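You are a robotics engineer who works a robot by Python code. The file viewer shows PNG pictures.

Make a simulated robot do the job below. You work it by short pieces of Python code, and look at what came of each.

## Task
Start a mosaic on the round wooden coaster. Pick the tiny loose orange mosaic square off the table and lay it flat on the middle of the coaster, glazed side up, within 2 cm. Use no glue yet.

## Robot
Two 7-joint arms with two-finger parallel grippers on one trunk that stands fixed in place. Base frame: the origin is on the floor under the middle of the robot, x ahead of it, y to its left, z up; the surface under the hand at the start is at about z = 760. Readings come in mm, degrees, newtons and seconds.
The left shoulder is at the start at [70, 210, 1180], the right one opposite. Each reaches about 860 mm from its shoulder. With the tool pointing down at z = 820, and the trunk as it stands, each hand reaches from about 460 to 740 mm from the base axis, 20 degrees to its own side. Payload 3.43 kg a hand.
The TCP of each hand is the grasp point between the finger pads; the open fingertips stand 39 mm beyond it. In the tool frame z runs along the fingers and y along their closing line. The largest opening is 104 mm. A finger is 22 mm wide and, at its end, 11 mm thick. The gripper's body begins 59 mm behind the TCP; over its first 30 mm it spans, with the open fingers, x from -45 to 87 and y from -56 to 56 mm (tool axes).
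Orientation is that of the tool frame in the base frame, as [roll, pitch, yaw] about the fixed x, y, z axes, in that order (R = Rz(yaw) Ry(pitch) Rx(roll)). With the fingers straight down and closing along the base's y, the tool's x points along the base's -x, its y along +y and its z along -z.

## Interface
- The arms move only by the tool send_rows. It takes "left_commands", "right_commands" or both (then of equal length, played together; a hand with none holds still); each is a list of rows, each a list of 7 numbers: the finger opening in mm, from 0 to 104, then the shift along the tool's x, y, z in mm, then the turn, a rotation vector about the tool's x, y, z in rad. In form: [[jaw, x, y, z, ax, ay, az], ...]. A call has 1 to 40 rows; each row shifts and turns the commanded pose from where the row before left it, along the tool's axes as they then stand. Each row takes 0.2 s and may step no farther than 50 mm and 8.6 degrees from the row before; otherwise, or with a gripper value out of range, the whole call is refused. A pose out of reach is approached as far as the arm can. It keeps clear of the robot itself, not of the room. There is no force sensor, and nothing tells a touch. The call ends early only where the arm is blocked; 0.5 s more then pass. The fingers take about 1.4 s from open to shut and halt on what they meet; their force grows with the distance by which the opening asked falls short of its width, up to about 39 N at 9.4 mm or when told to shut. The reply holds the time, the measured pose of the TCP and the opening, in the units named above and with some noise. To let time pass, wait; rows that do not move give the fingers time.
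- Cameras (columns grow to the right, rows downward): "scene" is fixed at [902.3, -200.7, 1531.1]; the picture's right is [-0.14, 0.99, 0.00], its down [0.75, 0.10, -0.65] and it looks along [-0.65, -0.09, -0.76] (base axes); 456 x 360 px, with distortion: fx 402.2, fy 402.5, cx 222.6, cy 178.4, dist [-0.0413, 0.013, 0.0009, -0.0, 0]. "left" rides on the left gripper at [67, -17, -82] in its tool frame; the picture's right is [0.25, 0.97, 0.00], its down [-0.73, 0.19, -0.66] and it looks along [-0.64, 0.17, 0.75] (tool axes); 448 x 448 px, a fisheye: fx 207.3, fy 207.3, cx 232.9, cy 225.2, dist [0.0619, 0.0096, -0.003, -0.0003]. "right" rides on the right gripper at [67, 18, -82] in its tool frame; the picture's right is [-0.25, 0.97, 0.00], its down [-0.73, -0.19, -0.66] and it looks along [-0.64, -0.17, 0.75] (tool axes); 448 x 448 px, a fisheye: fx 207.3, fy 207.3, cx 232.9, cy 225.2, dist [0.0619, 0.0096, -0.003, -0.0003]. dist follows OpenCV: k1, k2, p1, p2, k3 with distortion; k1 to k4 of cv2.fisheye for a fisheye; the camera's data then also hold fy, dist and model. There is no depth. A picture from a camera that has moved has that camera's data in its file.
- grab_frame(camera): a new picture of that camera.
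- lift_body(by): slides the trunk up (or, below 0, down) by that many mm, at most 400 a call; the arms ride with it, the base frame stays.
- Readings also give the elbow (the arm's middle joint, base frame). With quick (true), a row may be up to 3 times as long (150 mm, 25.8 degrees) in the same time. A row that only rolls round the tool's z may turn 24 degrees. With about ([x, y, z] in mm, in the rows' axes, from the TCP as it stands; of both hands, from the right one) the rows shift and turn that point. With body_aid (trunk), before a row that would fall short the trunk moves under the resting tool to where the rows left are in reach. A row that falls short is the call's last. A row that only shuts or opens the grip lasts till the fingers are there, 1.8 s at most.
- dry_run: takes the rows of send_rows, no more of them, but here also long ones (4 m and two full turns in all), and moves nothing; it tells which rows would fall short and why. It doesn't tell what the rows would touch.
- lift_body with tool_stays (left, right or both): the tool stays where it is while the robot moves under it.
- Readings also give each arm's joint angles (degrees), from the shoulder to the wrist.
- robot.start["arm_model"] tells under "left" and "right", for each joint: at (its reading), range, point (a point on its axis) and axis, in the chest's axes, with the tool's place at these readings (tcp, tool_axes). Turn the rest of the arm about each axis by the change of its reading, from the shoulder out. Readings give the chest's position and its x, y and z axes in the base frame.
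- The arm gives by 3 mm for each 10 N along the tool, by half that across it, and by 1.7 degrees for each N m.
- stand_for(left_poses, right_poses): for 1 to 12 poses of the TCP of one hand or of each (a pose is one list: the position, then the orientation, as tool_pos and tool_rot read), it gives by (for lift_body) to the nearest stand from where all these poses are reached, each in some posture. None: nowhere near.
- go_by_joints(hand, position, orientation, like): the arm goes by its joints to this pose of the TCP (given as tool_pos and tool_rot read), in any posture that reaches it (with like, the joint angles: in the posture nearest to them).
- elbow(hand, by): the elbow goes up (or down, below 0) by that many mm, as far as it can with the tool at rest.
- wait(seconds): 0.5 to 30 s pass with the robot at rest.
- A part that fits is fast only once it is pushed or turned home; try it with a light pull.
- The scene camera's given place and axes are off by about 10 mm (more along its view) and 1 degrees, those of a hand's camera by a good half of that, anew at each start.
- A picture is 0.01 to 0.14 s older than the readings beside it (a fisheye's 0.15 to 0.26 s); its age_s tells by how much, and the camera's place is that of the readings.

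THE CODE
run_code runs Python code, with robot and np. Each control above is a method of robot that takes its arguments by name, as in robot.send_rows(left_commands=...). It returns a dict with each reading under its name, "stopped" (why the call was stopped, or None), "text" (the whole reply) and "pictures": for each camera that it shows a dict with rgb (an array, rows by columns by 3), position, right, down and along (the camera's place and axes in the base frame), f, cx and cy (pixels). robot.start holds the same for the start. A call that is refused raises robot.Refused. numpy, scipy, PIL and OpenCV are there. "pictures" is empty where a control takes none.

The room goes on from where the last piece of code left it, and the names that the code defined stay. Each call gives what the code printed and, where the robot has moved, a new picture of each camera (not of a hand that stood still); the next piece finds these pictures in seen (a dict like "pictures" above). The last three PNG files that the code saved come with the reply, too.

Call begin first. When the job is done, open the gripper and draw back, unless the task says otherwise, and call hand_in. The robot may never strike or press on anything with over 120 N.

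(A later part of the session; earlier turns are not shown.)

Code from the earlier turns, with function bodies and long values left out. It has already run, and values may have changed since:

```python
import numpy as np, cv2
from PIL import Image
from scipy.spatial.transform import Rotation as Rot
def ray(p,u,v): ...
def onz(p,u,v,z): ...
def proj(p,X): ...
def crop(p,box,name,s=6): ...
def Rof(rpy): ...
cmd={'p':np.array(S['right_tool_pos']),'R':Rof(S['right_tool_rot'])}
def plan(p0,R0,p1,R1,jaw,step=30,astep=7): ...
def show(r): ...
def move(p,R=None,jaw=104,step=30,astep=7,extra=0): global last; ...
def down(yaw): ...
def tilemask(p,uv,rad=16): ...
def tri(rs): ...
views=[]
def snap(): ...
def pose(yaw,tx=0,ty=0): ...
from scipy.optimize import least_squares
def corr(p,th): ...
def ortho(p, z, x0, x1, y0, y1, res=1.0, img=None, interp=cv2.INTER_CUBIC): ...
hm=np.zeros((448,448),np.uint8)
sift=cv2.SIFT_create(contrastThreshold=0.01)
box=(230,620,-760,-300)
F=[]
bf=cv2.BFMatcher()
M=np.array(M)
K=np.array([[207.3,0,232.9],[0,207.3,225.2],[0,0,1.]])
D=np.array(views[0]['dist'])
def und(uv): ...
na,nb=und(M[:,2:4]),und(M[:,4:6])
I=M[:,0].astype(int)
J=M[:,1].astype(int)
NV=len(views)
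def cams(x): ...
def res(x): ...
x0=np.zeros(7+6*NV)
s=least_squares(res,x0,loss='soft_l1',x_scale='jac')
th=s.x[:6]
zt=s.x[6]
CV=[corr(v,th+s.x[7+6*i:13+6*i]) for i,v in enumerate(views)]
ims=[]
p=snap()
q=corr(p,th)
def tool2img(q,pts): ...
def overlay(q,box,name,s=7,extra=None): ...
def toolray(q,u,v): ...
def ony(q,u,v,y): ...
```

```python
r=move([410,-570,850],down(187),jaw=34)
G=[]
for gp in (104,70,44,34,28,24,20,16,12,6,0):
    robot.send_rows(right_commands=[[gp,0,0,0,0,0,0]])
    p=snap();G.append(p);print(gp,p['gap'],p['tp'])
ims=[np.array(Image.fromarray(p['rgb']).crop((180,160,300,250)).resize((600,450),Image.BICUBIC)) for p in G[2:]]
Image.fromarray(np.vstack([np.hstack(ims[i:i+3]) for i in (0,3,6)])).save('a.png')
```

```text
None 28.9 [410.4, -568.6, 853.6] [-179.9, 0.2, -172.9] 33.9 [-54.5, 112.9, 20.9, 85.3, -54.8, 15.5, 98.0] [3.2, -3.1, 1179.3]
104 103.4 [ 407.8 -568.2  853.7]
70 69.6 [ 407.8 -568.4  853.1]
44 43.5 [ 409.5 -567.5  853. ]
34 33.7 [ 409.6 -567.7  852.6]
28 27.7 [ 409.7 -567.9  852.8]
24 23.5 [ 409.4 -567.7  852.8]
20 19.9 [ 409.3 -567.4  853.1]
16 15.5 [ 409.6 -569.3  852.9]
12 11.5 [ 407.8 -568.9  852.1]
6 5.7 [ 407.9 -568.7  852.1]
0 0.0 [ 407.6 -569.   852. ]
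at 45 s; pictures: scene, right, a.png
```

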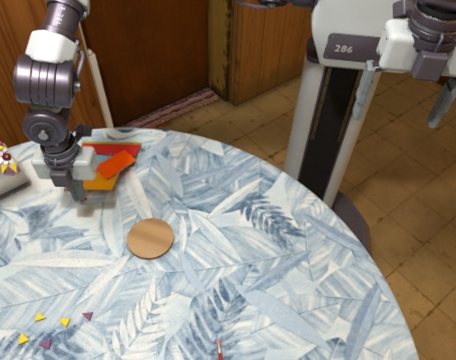

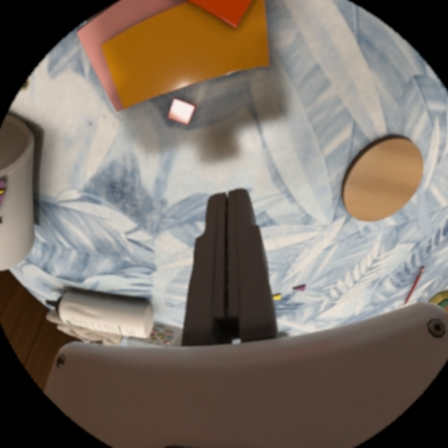

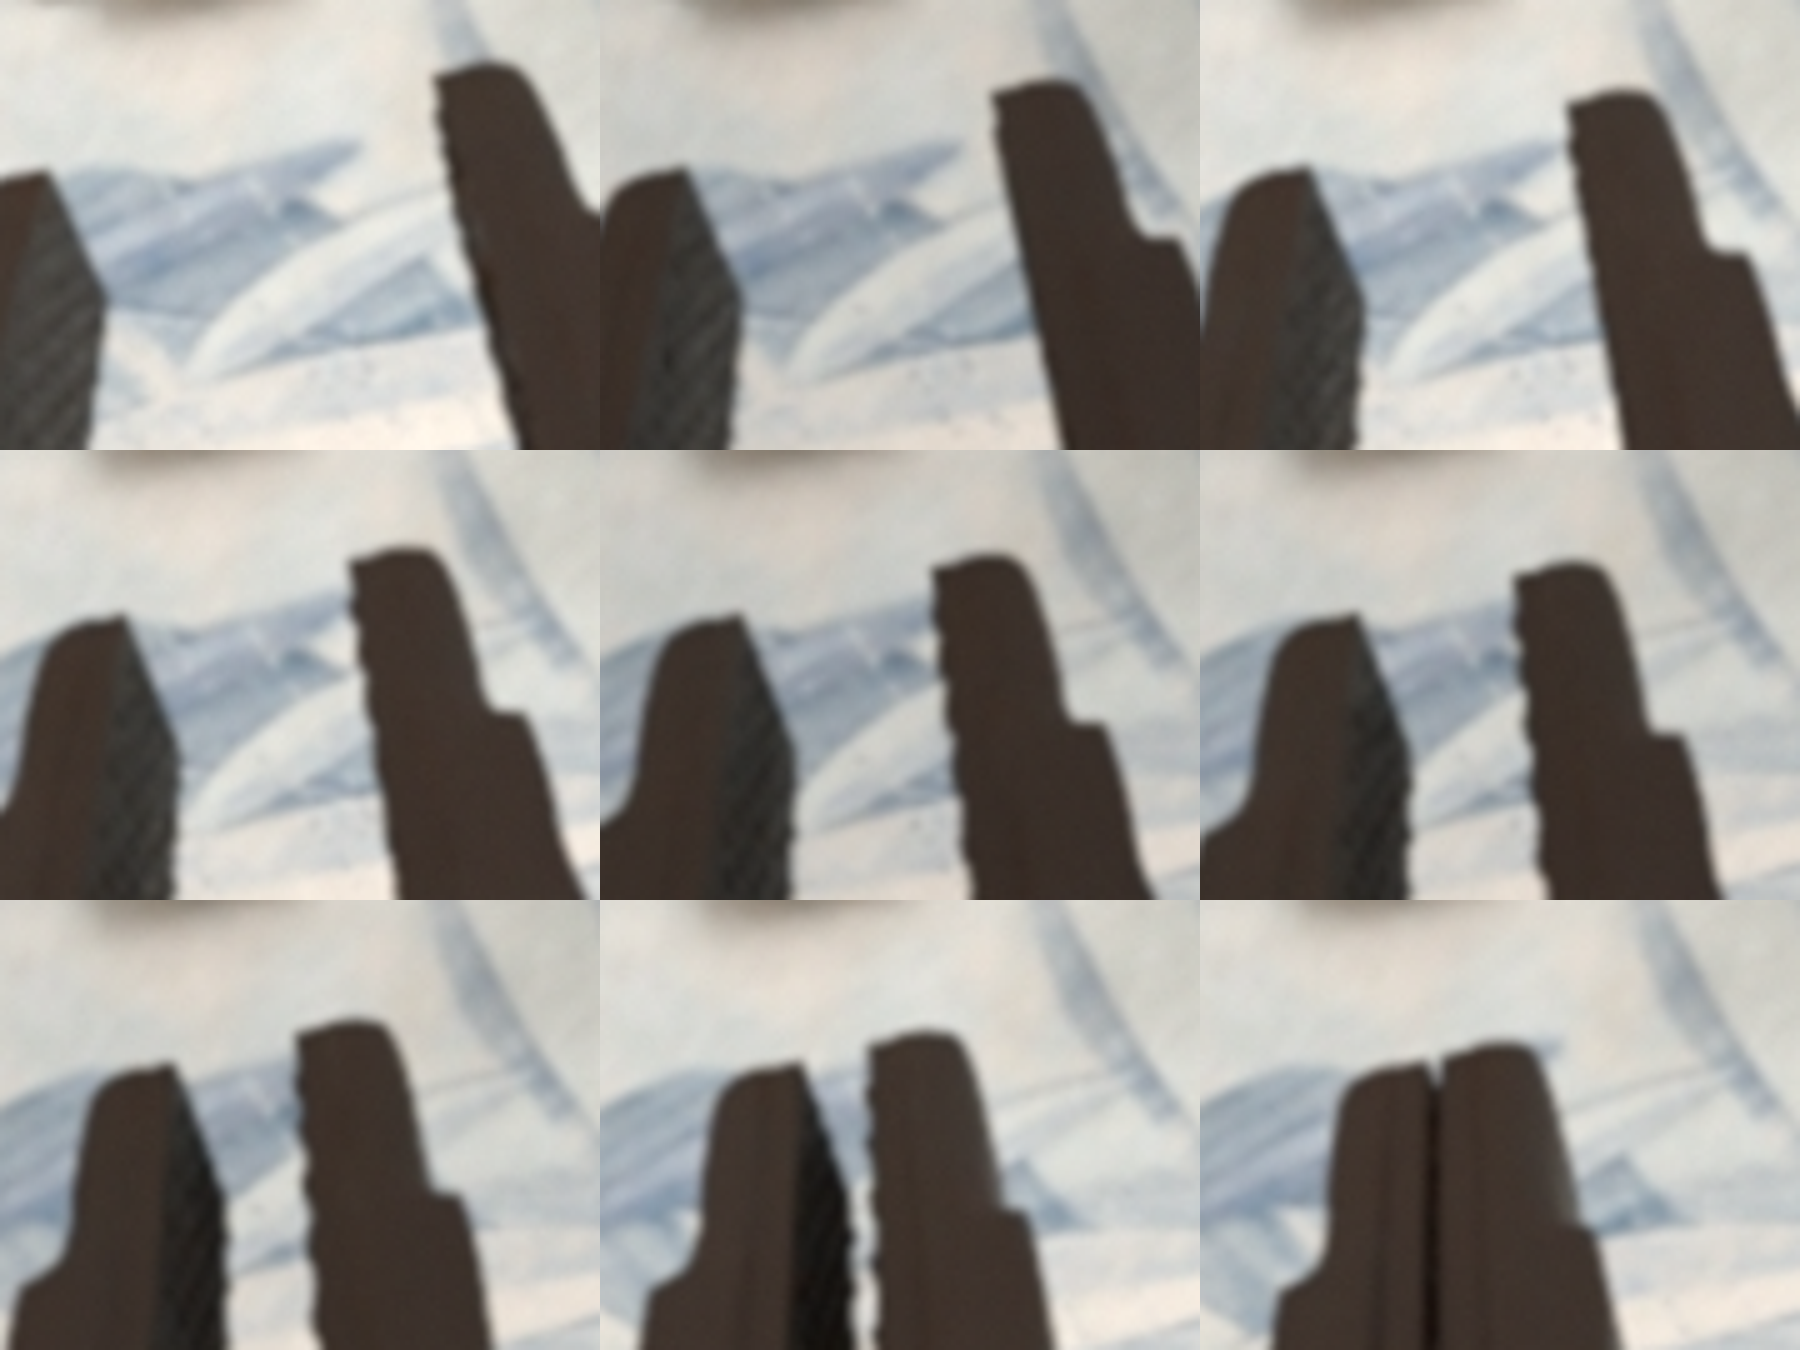

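```python
# mean hand-eye in tool frame
allv=views
Oc=np.mean([v['tr'].inv().apply(corr(v,th)['position']-v['tp']) for v in allv],0)
Cc=np.mean([v['tr'].inv().as_matrix()@np.array([corr(v,th)[k] for k in('right','down','along')]).T for v in allv],0)
print(Oc,Cc)
pts={44:((48,170),(433,76)),34:((686-600,166),(991-600,94)),28:((1310-1200,165),(1566-1200,104)),24:((124,613-450),(348,562-450)),20:((740-600,612-450),(931-600,570-450)),16:((1357-1200,612-450),(1513-1200,577-450)),12:((174,1062-900),(296,1034-900)),6:((803-600,1061-900),(867-600,1046-900)),0:((1428-1200,1060-900),(1441-1200,1057-900))}
pp={g:[(180+a/5-.5,160+b/5-.5) for a,b in v] for g,v in pts.items()}
pp[104]=[(120+158/5-.5,130+332/5-.5),(120+959/5-.5,130+135/5-.5)]
for g,v in pp.items():
    r=und(v)@Cc.T
    X=Oc+r*((9.7-Oc[0])/r[:,0])[:,None]
    print(g,np.round(X,1).tolist(),'gap',round(X[1,1]-X[0,1],1),'mid',np.round(X.mean(0),1))
```

```text
[ 66.21651602  16.62709377 -75.87645735] [[-0.25401174 -0.72507071 -0.64011505]
 [ 0.96694559 -0.20554363 -0.15088164]
 [-0.0221719  -0.65728277  0.75331569]]
44 [[9.7, -22.5, 27.1], [9.7, 23.3, 27.2]] gap 45.8 mid [ 9.7  0.4 27.1]
34 [[9.7, -17.5, 25.7], [9.7, 18.2, 25.3]] gap 35.7 mid [ 9.7  0.4 25.5]
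28 [[9.7, -14.4, 24.5], [9.7, 15.3, 24.3]] gap 29.7 mid [ 9.7  0.4 24.4]
24 [[9.7, -12.7, 24.1], [9.7, 13.2, 23.5]] gap 25.9 mid [ 9.7  0.3 23.8]
20 [[9.7, -10.7, 23.5], [9.7, 11.2, 22.6]] gap 21.9 mid [ 9.7  0.3 23. ]
16 [[9.7, -8.6, 22.5], [9.7, 9.2, 22.0]] gap 17.8 mid [ 9.7  0.3 22.3]
12 [[9.7, -6.6, 21.6], [9.7, 7.2, 21.4]] gap 13.8 mid [ 9.7  0.3 21.5]
6 [[9.7, -3.2, 20.3], [9.7, 4.0, 20.3]] gap 7.2 mid [ 9.7  0.4 20.3]
0 [[9.7, -0.4, 19.3], [9.7, 1.1, 19.3]] gap 1.4 mid [ 9.7  0.4 19.3]
104 [[9.7, -52.3, 37.9], [9.7, 53.3, 38.1]] gap 105.6 mid [ 9.7  0.5 38. ]
at 45 s; pictures: none, as the robot has not moved
```

```python
def handmask(gap):
    m=np.zeros((448,448),np.uint8);cv2.circle(m,(233,225),212,255,-1)
    m[300:]=0
    h=gap/2
    for sg in(1,-1):
        P3=np.array([(x,sg*y,z) for x in(-14,14) for y,z in((h-2,tipz(gap)+3),(h+14,tipz(gap)+3),(h+22,0),(h+25,-50),(h-2,-50))])
        c=(P3-Oc)@Cc
        uv=cv2.fisheye.projectPoints(c[:,None,:],np.zeros(3),np.zeros(3),K,D)[0][:,0]
        cv2.fillConvexPoly(m,cv2.convexHull(uv.astype(np.int32)),0)
    return m
def tipz(g): return float(np.interp(g,[0,16,34,44,104],[19.3,22.3,25.5,27.1,38]))
def feats(q,box,mask,res=1.0):
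    o=ortho(q,zt,*box,res);m=ortho(q,zt,*box,res,img=mask,interp=cv2.INTER_NEAREST)
    oi=o.astype(int);col=(oi[...,0]-oi[...,2]>30)
    m[cv2.dilate(col.astype(np.uint8),np.ones((13,13)))>0]=0
    m=cv2.erode(m,np.ones((7,7)))
    g=cv2.createCLAHE(3,(6,6)).apply(cv2.cvtColor(o,cv2.COLOR_RGB2GRAY))
    k,d=sift.detectAndCompute(g,m)
    xy=np.array([[box[0]+a.pt[1]*res,box[2]+a.pt[0]*res,zt] for a in k])
    return xy,d
REF=[feats(q,box,hm) for q in CV]
def locate(p):
    q=corr(p,th)
    xy,d=feats(q,box,handmask(p['gap']))
    A=[];B=[]
    for rx,rd in REF:
        for a,b in bf.knnMatch(d,rd,k=2):
            if a.distance<0.75*b.distance and np.linalg.norm(xy[a.queryIdx]-rx[a.trainIdx])<10:
                A.append(xy[a.queryIdx]);B.append(rx[a.trainIdx])
    A=np.array(A);B=np.array(B);uv=proj(q,A)
    s=least_squares(lambda x:np.r_[((proj(corr(q,x),B)-uv)/0.7).ravel(),x[:3]/2,x[3:]/0.005],np.zeros(6),loss='cauchy',x_scale=[1,1,1,.01,.01,.01])
    q2=corr(q,s.x)
    C=np.array([q2['right'],q2['down'],q2['along']]).T
    Rt=Rot.from_matrix(C@Cc.T);q2['vR']=Rt;q2['vp']=q2['position']-Rt.apply(Oc)
    g=p['gap']
    q2['tips']=q2['vp']+Rt.apply([[0,-g/2,tipz(g)],[0,g/2,tipz(g)]])
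    q2['n']=len(A)
    return q2
def rep(q): print('cmd',np.round(cmd['p'],1),'read',q['tp'],'vis',np.round(q['vp'],1),np.round(q['vR'].as_euler('xyz',degrees=True),1),'tips',np.round(q['tips'].mean(0),1),'h',np.round(q['tips'][:,2]-zt,1),'gap',q['gap'],q['n'])
r=move([400,-598,850],down(187),jaw=32)
for z in (810,797,793,791):
    r=move([400,-598,z],jaw=32,step=15)
    q=locate(snap());rep(q)
```

```text
None 45.7 [398.1, -597.4, 852.9] [-180.0, 0.2, -172.9] 32.3 [-53.2, 111.3, 18.5, 81.1, -54.9, 17.6, 92.7] [3.4, -2.7, 1179.3]
None 46.7 [398.2, -596.4, 812.8] [180.0, 0.2, -172.8] 32.3 [-60.8, 113.6, 16.5, 79.7, -45.3, 18.5, 96.4] [4.1, -3.2, 1176.8]
cmd [ 400. -598.  810.] read [ 398.2 -596.2  813. ] vis [ 398.3 -595.3  812.9] [-1.800e+02  1.000e-01 -1.728e+02] tips [ 398.3 -595.4  787.7] h [25.7 25.7] gap 32.3 844
None 48.0 [399.4, -596.4, 797.3] [179.9, 0.0, -173.0] 32.3 [-66.1, 115.2, 16.4, 77.9, -40.1, 19.3, 98.4] [4.7, -2.4, 1186.0]
cmd [ 400. -598.  797.] read [ 398.  -596.2  798.6] vis [ 398.5 -595.5  798.5] [ 179.9   -0.  -172.9] tips [ 398.5 -595.4  773.3] h [11.3 11.3] gap 32.3 683
None 49.3 [398.8, -595.5, 792.9] [179.9, 0.0, -173.0] 32.3 [-66.8, 116.6, 13.7, 77.8, -36.4, 20.1, 100.3] [4.9, -3.3, 1187.6]
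cmd [ 400. -598.  793.] read [ 398.6 -595.6  793.1] vis [ 398.4 -595.6  795. ] [ 1.799e+02 -1.000e-01 -1.729e+02] tips [ 398.4 -595.6  769.8] h [7.8 7.9] gap 32.3 673
None 50.4 [397.7, -596.1, 791.7] [179.9, -0.1, -173.0] 32.3 [-66.8, 117.6, 11.4, 77.9, -33.9, 20.7, 101.8] [4.7, -3.3, 1187.6]
cmd [ 400. -598.  791.] read [ 397.8 -596.1  792. ] vis [ 398.2 -595.7  792.5] [ 1.799e+02 -1.000e-01 -1.729e+02] tips [ 398.2 -595.7  767.3] h [5.3 5.4] gap 32.3 666
at 51 s; pictures: scene, right
```

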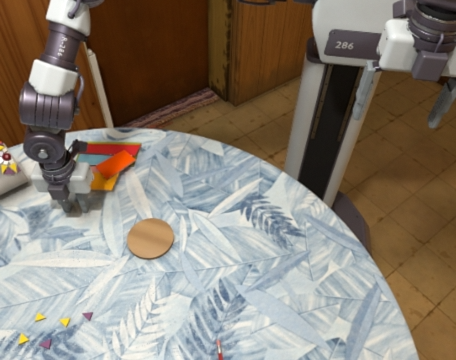

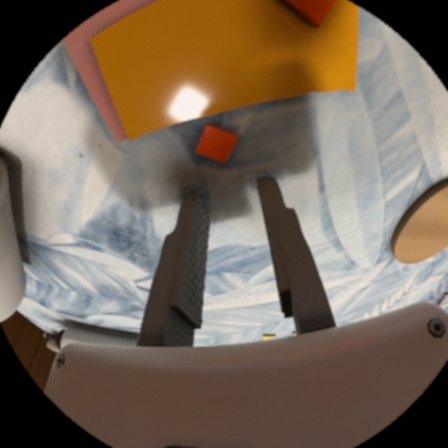

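```python
r=move([400,-598,840],jaw=32,step=20)
r=robot.lift_body(by=-70,tool_stays='right');print(r['text'])
q=locate(snap());rep(q)
```

```text
None 51.9 [398.4, -598.1, 841.8] [179.9, 0.1, -173.0] 32.3 [-52.2, 116.6, 6.3, 82.2, -42.5, 21.7, 99.1] [3.6, -4.2, 1180.3]
time_s: 53.7
left_tool_pos: [377.7, -1.7, 1070.7]
left_tool_rot: [179.9, -0.1, 179.9]
left_finger_gap: 104.2
left_joint angles: [136.5, 9.3, -98.3, 112.4, -69.7, 41.8, -162.6]
left_elbow: [318.3, 235.2, 1363.7]
right_tool_pos: [398.7, -596.9, 843.7]
right_tool_rot: [179.9, 0.0, -173.0]
right_finger_gap: 32.3
right_joint angles: [-37.4, 118.3, 1.0, 84.9, -51.6, 25.4, 96.7]
right_elbow: [195.5, -522.4, 1227.8]
trunk travel left (down, up): [-605.0, 335.0]
chest position: [2.9, -3.1, 1109.2]
chest axes: [[1.0, 0.0, -0.0032], [0.0, 1.0, 0.0023], [0.0032, -0.0023, 1.0]]
cmd [ 400. -598.  840.] read [ 398.8 -597.   843.3] vis [ 398.7 -596.7  842.7] [ 179.9   -0.  -172.9] tips [ 398.7 -596.7  817.5] h [55.5 55.6] gap 32.3 1066
at 54 s; pictures: scene, right, left
```

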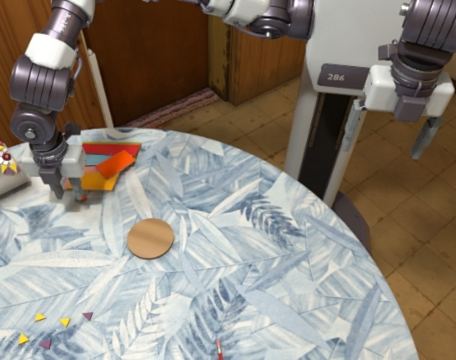

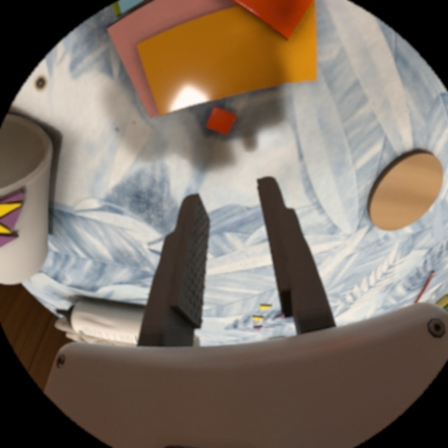

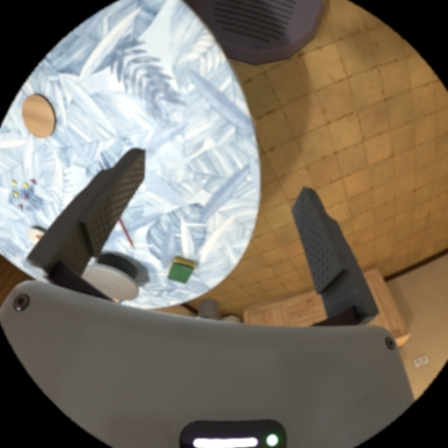

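```python
hist=[]
for z in (800,791,788,787,786,785,784,783,782):
    r=move([400,-598,z],jaw=32,step=15)
    q=locate(snap());rep(q);hist.append((z,q['vp'][2]))
    if len(hist)>3 and (hist[-1][1]-hist[-1][0])-(hist[1][1]-hist[1][0])>1.8: break
r=move([400,-598,800],jaw=32,step=15)
```

```text
None 55.2 [397.1, -597.5, 802.0] [179.9, -0.1, -173.0] 32.3 [-45.2, 116.8, 3.9, 84.0, -47.0, 22.7, 98.0] [3.0, -3.2, 1109.3]
cmd [ 400. -598.  800.] read [ 397.3 -597.4  802.4] vis [ 397.3 -595.6  802.3] [ 1.799e+02 -1.000e-01 -1.729e+02] tips [ 397.3 -595.5  777.1] h [15.2 15.2] gap 32.3 737
None 56.4 [397.5, -597.0, 793.0] [179.9, 0.0, -173.0] 32.3 [-47.1, 116.6, 4.6, 83.3, -45.8, 22.5, 98.1] [3.2, -3.3, 1109.2]
cmd [ 400. -598.  791.] read [ 397.1 -596.8  793.2] vis [ 397.3 -596.4  794. ] [ 1.799e+02 -1.000e-01 -1.729e+02] tips [ 397.2 -596.3  768.8] h [6.8 6.9] gap 32.3 674
None 57.6 [396.8, -596.8, 789.2] [179.9, 0.0, -173.0] 32.3 [-47.8, 116.5, 4.8, 83.2, -45.4, 22.3, 98.2] [3.1, -3.2, 1109.2]
cmd [ 400. -598.  788.] read [ 396.8 -596.8  789.3] vis [ 397.1 -596.6  790.6] [ 1.799e+02 -1.000e-01 -1.729e+02] tips [ 397.1 -596.6  765.4] h [3.4 3.5] gap 32.3 633
None 58.6 [398.2, -598.0, 789.7] [179.9, 0.0, -173.0] 32.3 [-48.1, 116.6, 5.0, 83.1, -45.3, 22.3, 98.3] [3.1, -3.1, 1109.3]
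cmd [ 400. -598.  787.] read [ 397.6 -598.4  790.2] vis [ 397.4 -596.6  789.4] [ 1.799e+02 -1.000e-01 -1.729e+02] tips [ 397.4 -596.6  764.2] h [2.2 2.3] gap 32.3 620
None 59.9 [398.1, -597.2, 788.6] [179.9, 0.0, -173.0] 32.3 [-48.5, 116.7, 5.1, 82.9, -45.1, 22.4, 98.4] [3.0, -3.1, 1109.2]
cmd [ 400. -598.  786.] read [ 398.  -597.3  788.3] vis [ 398.5 -596.6  788.6] [ 1.799e+02 -1.000e-01 -1.729e+02] tips [ 398.4 -596.6  763.5] h [1.5 1.5] gap 32.3 628
None 61.2 [398.6, -598.1, 787.5] [179.9, 0.0, -173.0] 32.3 [-48.7, 116.6, 5.2, 82.9, -45.0, 22.3, 98.4] [3.0, -3.1, 1109.2]
cmd [ 400. -598.  785.] read [ 398.6 -598.1  787.5] vis [ 398.2 -596.7  787.7] [ 1.799e+02 -1.000e-01 -1.729e+02] tips [ 398.2 -596.7  762.5] h [0.5 0.6] gap 32.3 562
None 62.4 [400.0, -598.0, 786.8] [180.0, 0.0, -173.0] 32.3 [-49.2, 116.8, 5.4, 82.7, -44.7, 22.3, 98.5] [2.7, -2.8, 1109.3]
cmd [ 400. -598.  784.] read [ 400.  -598.   786.8] vis [ 398.9 -596.5  786.8] [ 1.800e+02 -1.000e-01 -1.729e+02] tips [ 398.8 -596.5  761.6] h [-0.4 -0.4] gap 32.3 622
None 63.4 [400.0, -598.1, 786.7] [180.0, 0.0, -173.0] 31.8 [-49.1, 116.7, 5.4, 82.8, -44.7, 22.3, 98.5] [2.8, -2.8, 1109.3]
cmd [ 400. -598.  783.] read [ 400.  -598.   786.7] vis [ 398.9 -596.5  786.7] [-1.799e+02 -1.000e-01 -1.729e+02] tips [ 398.9 -596.5  761.6] h [-0.4 -0.4] gap 31.8 572
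None 64.4 [400.0, -598.0, 786.7] [179.9, -0.1, -172.9] 31.8 [-49.2, 116.8, 5.5, 82.8, -44.7, 22.1, 98.5] [2.6, -2.6, 1109.3]
cmd [ 400. -598.  782.] read [ 400.  -597.9  786.7] vis [ 398.8 -596.4  786.6] [-1.799e+02 -1.000e-01 -1.729e+02] tips [ 398.8 -596.4  761.5] h [-0.4 -0.4] gap 31.8 608
None 65.8 [397.4, -597.8, 802.4] [179.8, 0.0, -172.9] 31.9 [-45.2, 116.7, 4.0, 83.9, -47.1, 22.7, 97.9] [2.7, -2.8, 1109.2]
at 66 s; pictures: scene, right
```

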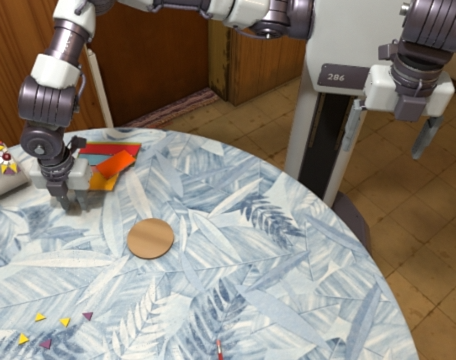

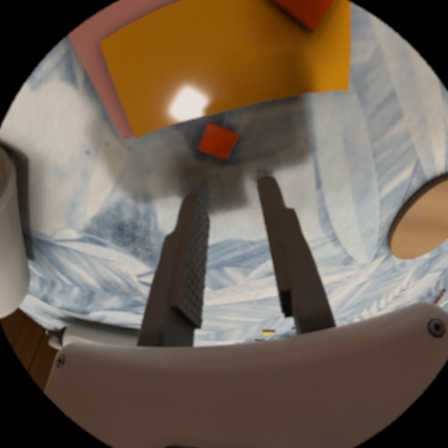

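```python
r=move([400,-598,812],jaw=32,step=15)
r=move([368.5,-599.5,806],down(189.5),jaw=32,step=15)
q=locate(snap());rep(q)
def orthoview(q,z,c,half=35,res=0.1,foot=True):
    b=(c[0]-half,c[0]+half,c[1]-half,c[1]+half)
    o=ortho(q,z,*b,res).copy()
    o=np.clip(255*(o/255.)**0.7,0,255).astype(np.uint8)
    px=lambda X:np.round(np.c_[(X[:,1]-b[2])/res,(X[:,0]-b[0])/res]).astype(np.int32)
    if foot:
        g=q['gap']/2
        for sg in(1,-1):
            X=q['vp']+q['vR'].apply([(11,sg*g,tipz(2*g)),(11,sg*(g+11),tipz(2*g)),(-11,sg*(g+11),tipz(2*g)),(-11,sg*g,tipz(2*g))])
            cv2.polylines(o,[px(X)],True,(0,255,0),1,cv2.LINE_AA)
    cv2.drawMarker(o,tuple(int(a) for a in px(np.array([c]))[0]),(0,255,255),cv2.MARKER_CROSS,20)
    return o
T=[364.3,-598.3]
Image.fromarray(np.hstack([orthoview(q,765.5,T),orthoview(q,775,T)])).save('a.png')
```

```text
None 66.5 [397.6, -596.1, 814.0] [179.7, 0.0, -173.0] 31.9 [-42.8, 117.0, 3.2, 84.2, -48.6, 23.4, 97.4] [2.8, -2.9, 1109.2]
None 67.6 [368.4, -599.1, 807.7] [179.8, 0.0, -170.7] 31.9 [-35.4, 113.1, -2.2, 88.5, -50.3, 19.6, 93.4] [2.7, -3.1, 1109.3]
cmd [ 368.5 -599.5  806. ] read [ 368.2 -599.3  807.4] vis [ 368.  -598.7  807.6] [ 1.798e+02 -1.000e-01 -1.707e+02] tips [ 367.9 -598.6  782.5] h [20.5 20.6] gap 31.9 666
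at 68 s; pictures: scene, right, a.png
```

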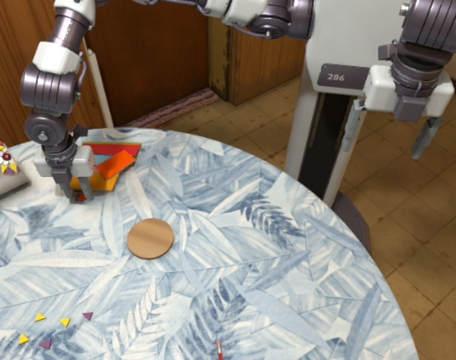

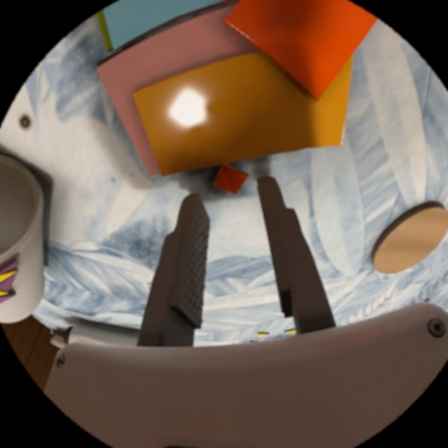

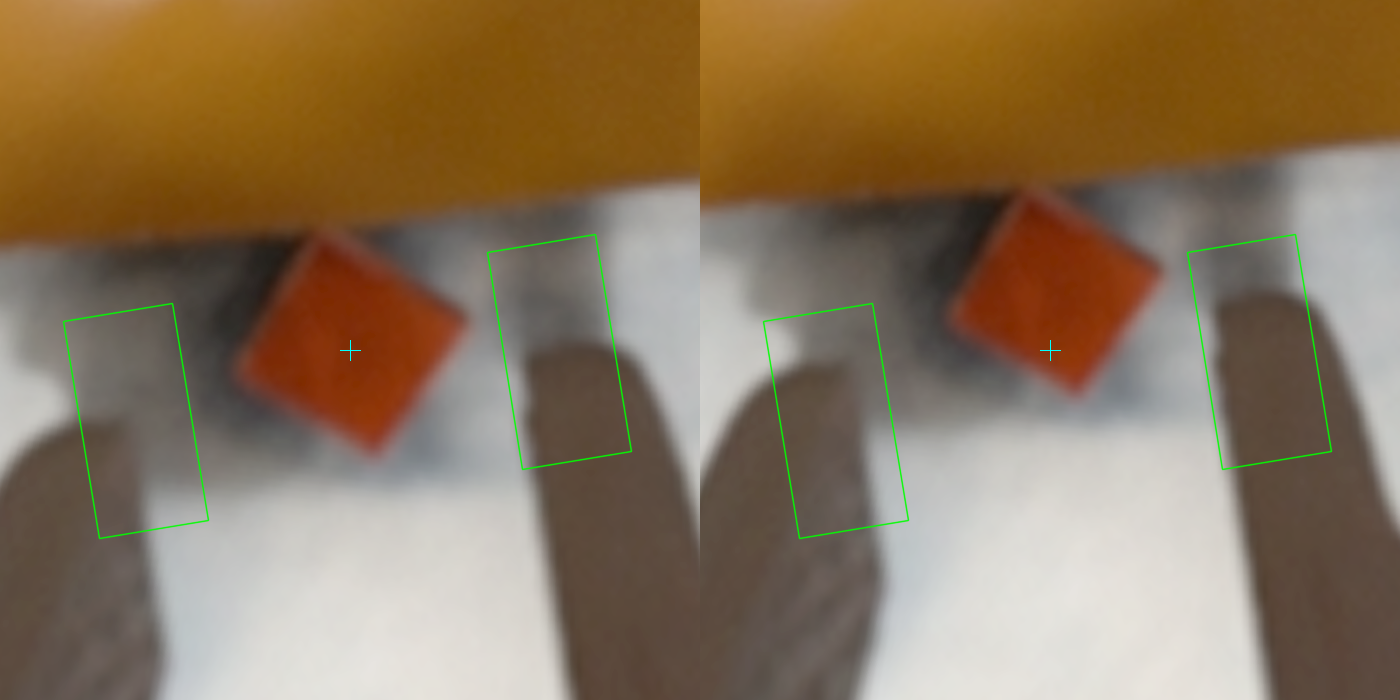

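```python
r=move([367.2,-599,795],down(192),jaw=32,step=6)
q=locate(snap());rep(q)
r=move([367.2,-599,786.5],jaw=32,step=4)
q=locate(snap());rep(q)
Image.fromarray(np.hstack([orthoview(q,765.5,T),orthoview(q,775,T)])).save('a.png')
```

```text
None 69.1 [365.3, -597.5, 797.7] [-179.9, -0.2, -167.8] 31.9 [-37.0, 112.8, -2.2, 89.1, -48.9, 18.4, 91.4] [2.7, -3.1, 1109.3]
cmd [ 367.2 -599.   795. ] read [ 365.3 -597.5  797.2] vis [ 365.9 -597.1  797.5] [-179.8   -0.3 -167.9] tips [ 365.8 -597.2  772.3] h [10.4 10.3] gap 31.9 612
None 70.6 [366.2, -598.0, 788.2] [-179.9, -0.2, -167.9] 31.9 [-39.3, 112.6, -1.2, 88.5, -47.7, 18.0, 91.6] [2.8, -3.2, 1109.2]
cmd [ 367.2 -599.   786.5] read [ 366.1 -597.9  788.3] vis [ 366.2 -597.3  789.1] [-179.8   -0.2 -167.9] tips [ 366.2 -597.4  764. ] h [2.1 2. ] gap 31.9 472
at 71 s; pictures: scene, right, a.png
```

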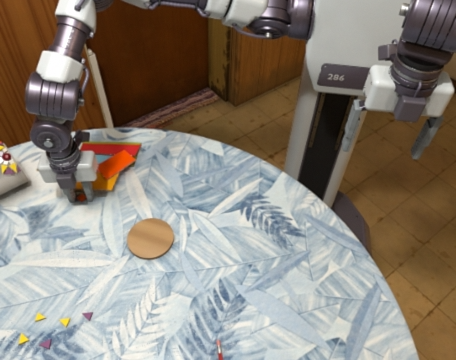

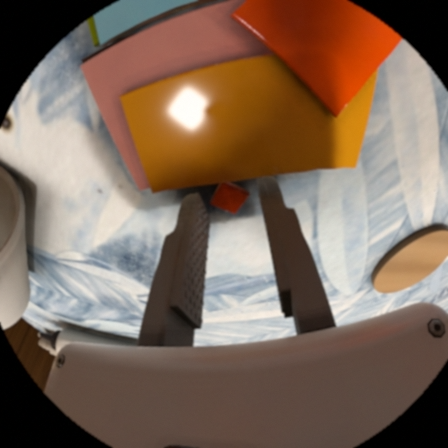

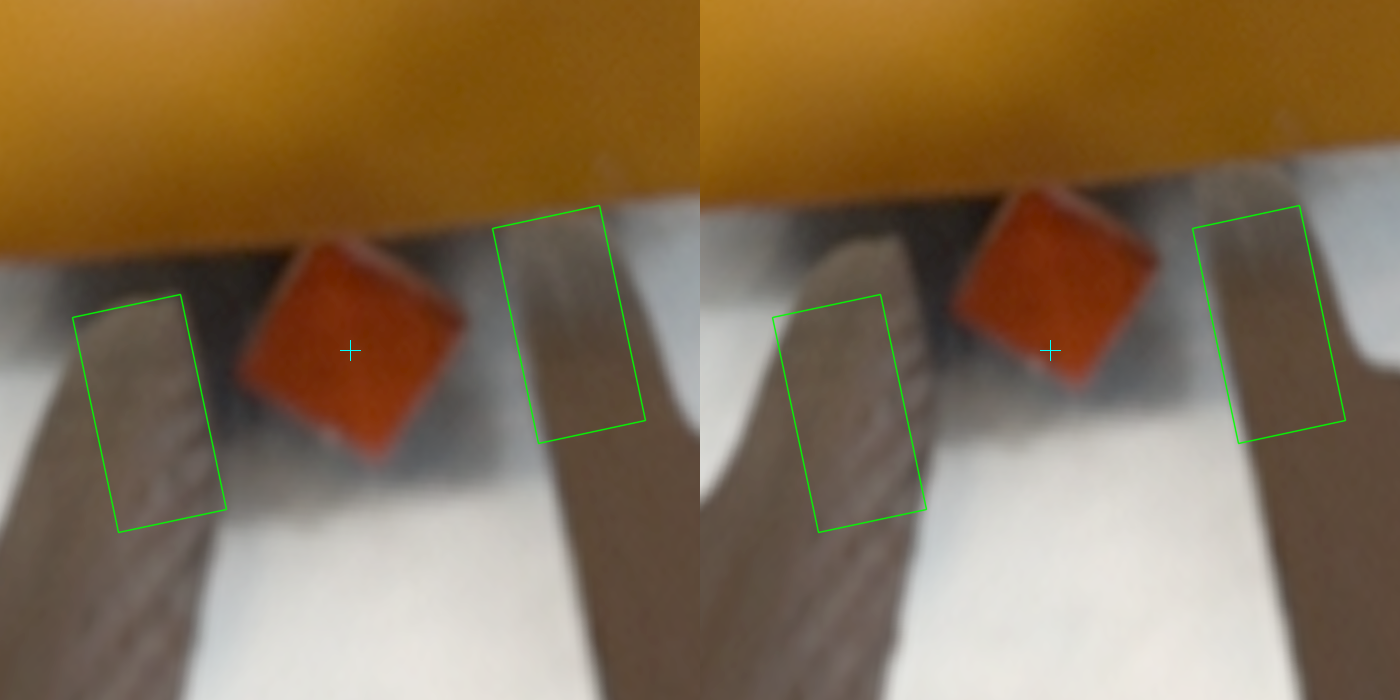

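```python
r=move([367.2,-599.6,784],jaw=27,extra=2)
r=move([367.2,-599.6,782.7],jaw=27,extra=1)
r=move([367.2,-599.6,782.7],jaw=18,extra=2)
q=locate(snap());rep(q)
Image.fromarray(orthoview(q,765.5,T)).save('a.png')
```

```text
None 71.9 [365.8, -598.3, 786.6] [180.0, -0.2, -167.9] 26.9 [-40.0, 112.6, -0.8, 88.3, -47.4, 18.1, 91.6] [2.8, -3.2, 1109.3]
None 72.4 [365.8, -599.4, 786.0] [180.0, -0.2, -167.9] 26.9 [-40.3, 112.6, -0.7, 88.3, -47.2, 18.0, 91.6] [2.6, -2.9, 1109.3]
None 73.6 [365.8, -599.4, 785.6] [179.9, -0.1, -168.0] 23.9 [-40.4, 112.6, -0.7, 88.2, -47.2, 18.2, 91.6] [2.8, -3.1, 1109.2]
cmd [ 367.2 -599.6  782.7] read [ 365.9 -599.4  785.6] vis [ 366.2 -597.3  785.5] [-179.9   -0.3 -168. ] tips [ 366.1 -597.4  761.8] h [-0.2 -0.2] gap 23.9 434
at 74 s; pictures: scene, right, a.png
```

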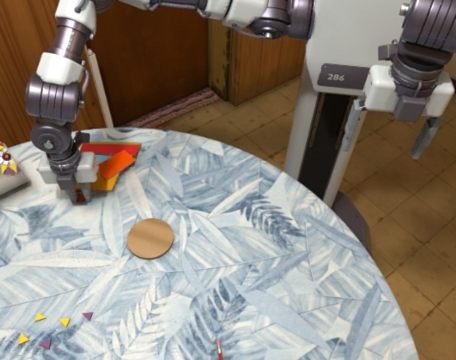

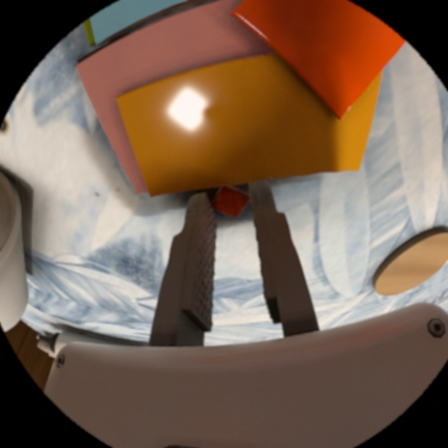

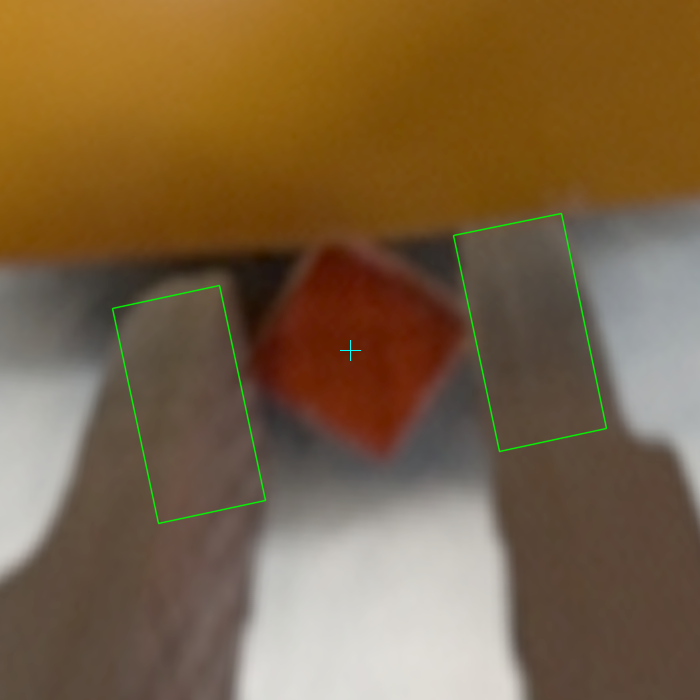

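```python
r=move([369,-599.6,786],jaw=18,step=2)
r=move([395,-594,787],jaw=18,step=5)
q=locate(snap());rep(q)
crop(views[-1],(180,160,290,250),'b.png',8)
robot.wait(seconds=3)
q=locate(snap());rep(q)
crop(views[-1],(180,160,290,250),'a.png',8)
```

```text
None 74.9 [368.4, -598.6, 787.0] [179.9, -0.1, -167.9] 23.9 [-40.5, 113.0, -0.5, 87.7, -47.3, 18.7, 91.5] [2.8, -3.1, 1109.3]
None 76.6 [394.1, -594.5, 788.7] [180.0, -0.1, -168.0] 23.9 [-47.0, 116.4, 4.3, 84.8, -45.6, 21.2, 94.0] [3.0, -3.0, 1109.3]
cmd [ 395. -594.  787.] read [ 394.1 -594.6  788.3] vis [ 393.9 -592.5  789.3] [-180.    -0.3 -168. ] tips [ 393.8 -592.5  765.6] h [3.6 3.6] gap 23.9 641
cmd [ 395. -594.  787.] read [ 394.1 -594.6  788.3] vis [ 393.9 -592.4  789.3] [-180.    -0.3 -168. ] tips [ 393.7 -592.5  765.6] h [3.7 3.7] gap 23.9 656
at 81 s; pictures: scene, right, b.png, a.png
```

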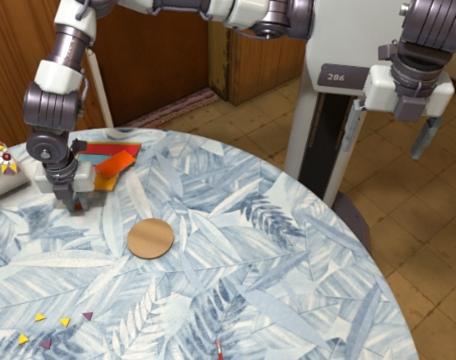

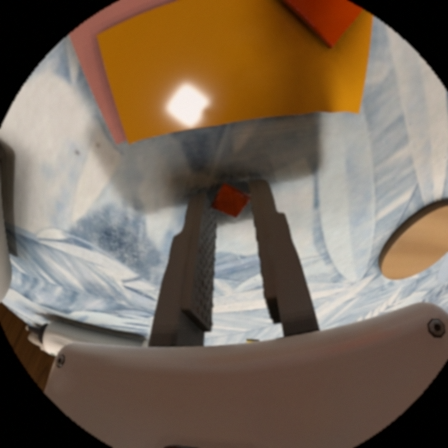

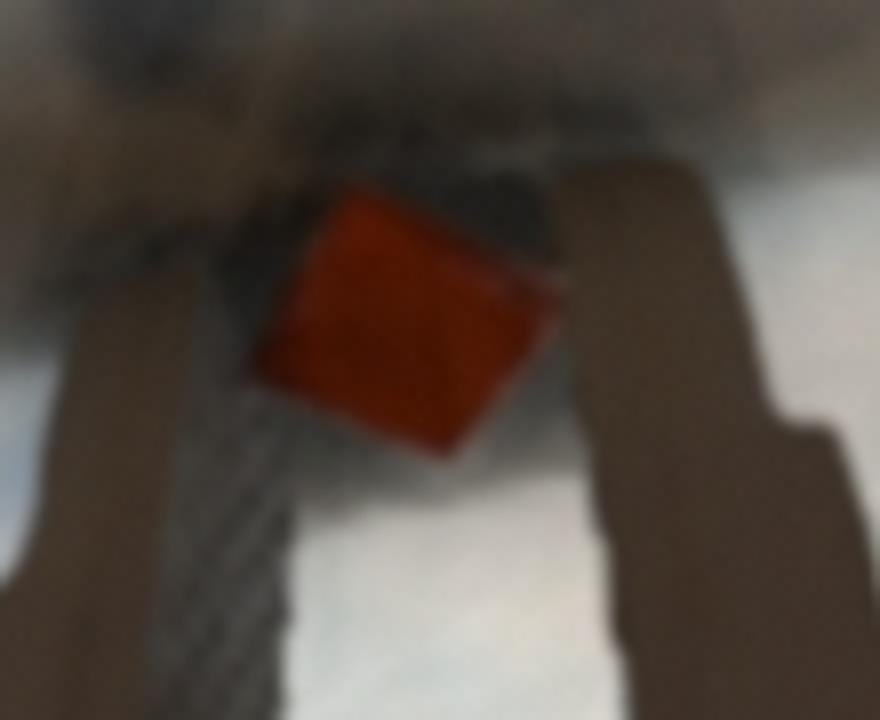

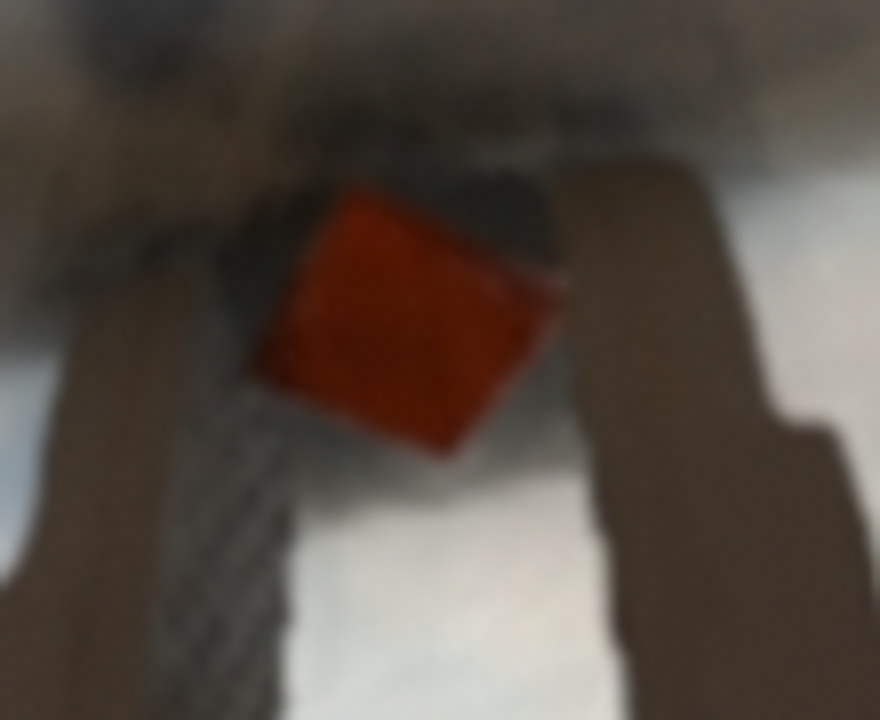

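```python
Cn=[445,-412]
sel=[0,2,3,4,5,6,7,8]
ims=[ortho(CV[i],768,Cn[0]-70,Cn[0]+70,Cn[1]-70,Cn[1]+70,0.35) for i in sel]
Image.fromarray(np.vstack([np.hstack(ims[:4]),np.hstack(ims[4:])])).save('a.png')
from scipy.ndimage import map_coordinates
E=[]
ang=np.radians(np.arange(0,360,4));rr=np.arange(35,68,0.2)
for i in sel:
    q=CV[i];rgb=q['rgb'].astype(float);sc=(rgb[...,0]-rgb[...,2])
    for a in ang:
        X=np.c_[Cn[0]+rr*np.cos(a),Cn[1]+rr*np.sin(a),np.full(len(rr),768)]
        uv=proj(q,X)
        if (uv<2).any() or (uv>445).any() or (hm[uv[:,1].astype(int),uv[:,0].astype(int)]==0).any(): continue
        s_=map_coordinates(sc,[uv[:,1],uv[:,0]],order=1)
        if s_[:10].mean()<30: continue
        k=np.argmax(s_<0.5*(s_[:20].mean()+s_[-15:].mean()))
        d=q['position'][:2]-Cn; far=(np.cos(a)*d[0]+np.sin(a)*d[1])<0
        E.append((i,*ray(q,*uv[k])[0],*ray(q,*uv[k])[1],far))
E=np.array(E,float)
def f(x,e):
    X=e[:,1:4]+e[:,4:7]*((x[2]-e[:,3])/e[:,6])[:,None]
    return np.hypot(X[:,0]-x[0],X[:,1]-x[1])-x[3]
for e in (E,E[E[:,7]>0]):
    s2=least_squares(f,[*Cn,768,50],args=(e,),loss='soft_l1',f_scale=.5);print(len(e),s2.x,np.median(np.abs(s2.fun)))
```

```text
316 [ 447.07080827 -412.73020282  769.38218814   50.07008801] 0.3760591621365208
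123 [ 447.37846914 -412.44310769  770.4409721    49.10160032] 0.22731682253411378
at 81 s; pictures: a.png
```

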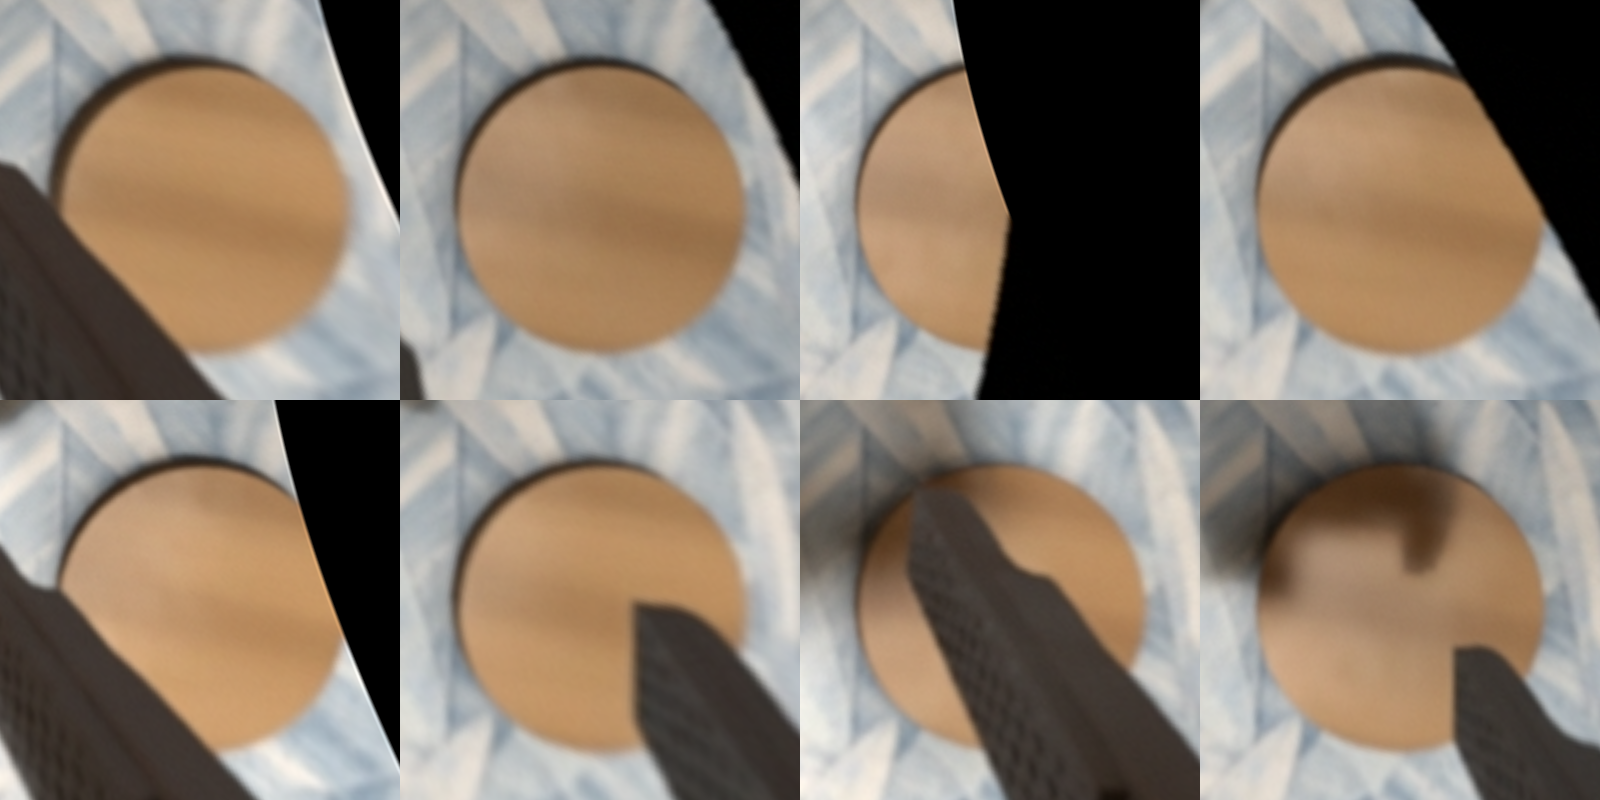

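```python
r=move([400,-590,812],jaw=18,step=8)
r=move([450,-414,812],jaw=18,step=15)
q=locate(snap());rep(q)
r=move([450,-414,796],jaw=18,step=5)
q=locate(snap());rep(q)
Cn=[447.5,-412.4]
Image.fromarray(orthoview(q,769.5,Cn,half=65,res=0.15)).save('a.png')
```

```text
None 82.0 [399.4, -588.2, 816.6] [179.9, -0.1, -168.0] 23.9 [-42.4, 117.5, 3.3, 86.0, -48.7, 22.5, 94.0] [2.8, -2.9, 1109.2]
None 85.0 [448.8, -411.9, 815.1] [-179.9, 0.1, -168.0] 23.9 [-52.4, 129.9, 20.7, 106.1, -47.2, 12.2, 124.4] [4.6, -2.6, 1109.6]
cmd [ 450. -414.  812.] read [ 448.7 -412.3  815.3] vis [ 448.1 -412.6  815.5] [ 180.     0.  -167.9] tips [ 448.1 -412.6  791.8] h [29.9 29.9] gap 23.9 1261
None 86.9 [447.8, -414.6, 798.8] [-180.0, 0.1, -168.0] 23.9 [-55.0, 129.7, 20.7, 105.2, -45.6, 10.9, 123.9] [4.3, -3.0, 1109.6]
cmd [ 450. -414.  796.] read [ 447.8 -414.6  798.8] vis [ 447.5 -414.3  799.6] [-180.    -0.  -167.9] tips [ 447.5 -414.3  775.9] h [14. 14.] gap 23.9 1035
at 88 s; pictures: scene, right, a.png
```

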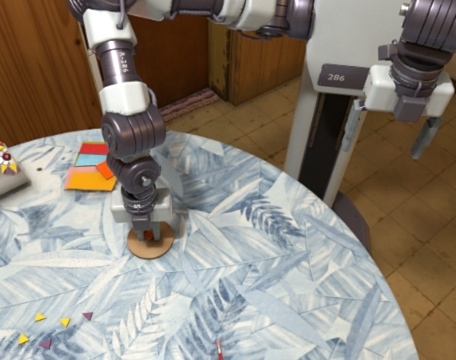

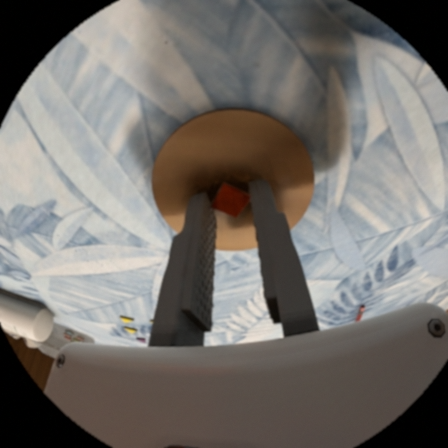

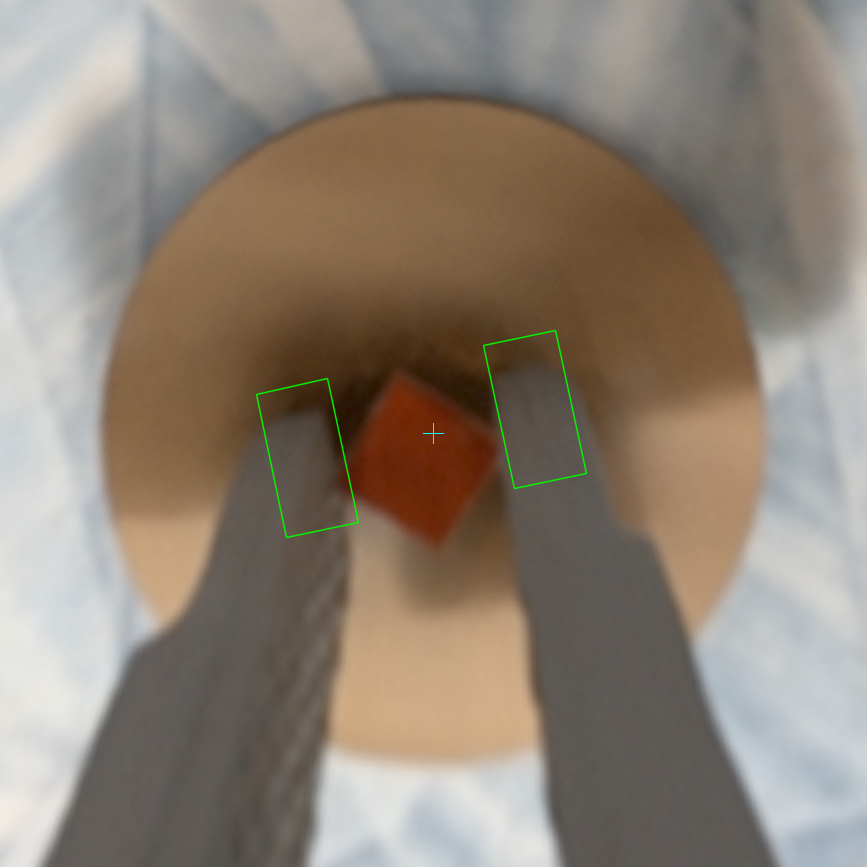

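```python
hist=[]
for z in (792,790.5,789.5,788.5,787.5,786.5,785.5):
    r=move([451,-412.2,z],jaw=18,step=3)
    q=locate(snap());rep(q);hist.append((z,q['vp'][2]))
    if len(hist)>1 and (hist[-1][1]-hist[-1][0])-min(h[1]-h[0] for h in hist)>1.0: break
Image.fromarray(orthoview(q,769.5,Cn,half=65,res=0.15)).save('a.png')
```

```text
None 88.2 [449.1, -411.5, 793.3] [-180.0, 0.1, -168.0] 23.9 [-55.9, 130.1, 21.1, 105.0, -45.1, 10.6, 124.3] [4.4, -2.9, 1109.6]
cmd [ 451.  -412.2  792. ] read [ 449.  -411.4  793.4] vis [ 448.9 -412.   795.8] [-180.     0.  -167.9] tips [ 448.9 -412.   772.1] h [10.2 10.2] gap 23.9 933
None 89.5 [449.0, -411.6, 794.5] [179.9, 0.1, -168.0] 23.9 [-56.1, 130.2, 21.1, 104.6, -45.0, 10.9, 124.1] [3.6, -1.9, 1110.1]
cmd [ 451.  -412.2  790.5] read [ 449.  -411.5  794.5] vis [ 449.4 -412.4  795. ] [-180.    -0.  -167.9] tips [ 449.4 -412.4  771.3] h [9.4 9.4] gap 23.9 919
None 90.4 [449.0, -411.5, 794.5] [180.0, 0.1, -168.0] 23.9 [-56.1, 130.2, 21.1, 104.7, -45.0, 10.7, 124.1] [3.7, -2.0, 1110.1]
cmd [ 451.  -412.2  789.5] read [ 449.  -411.5  794.5] vis [ 449.4 -412.4  795. ] [-180.    -0.  -167.9] tips [ 449.4 -412.4  771.3] h [9.4 9.3] gap 23.9 868
at 91 s; pictures: scene, right, a.png
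```

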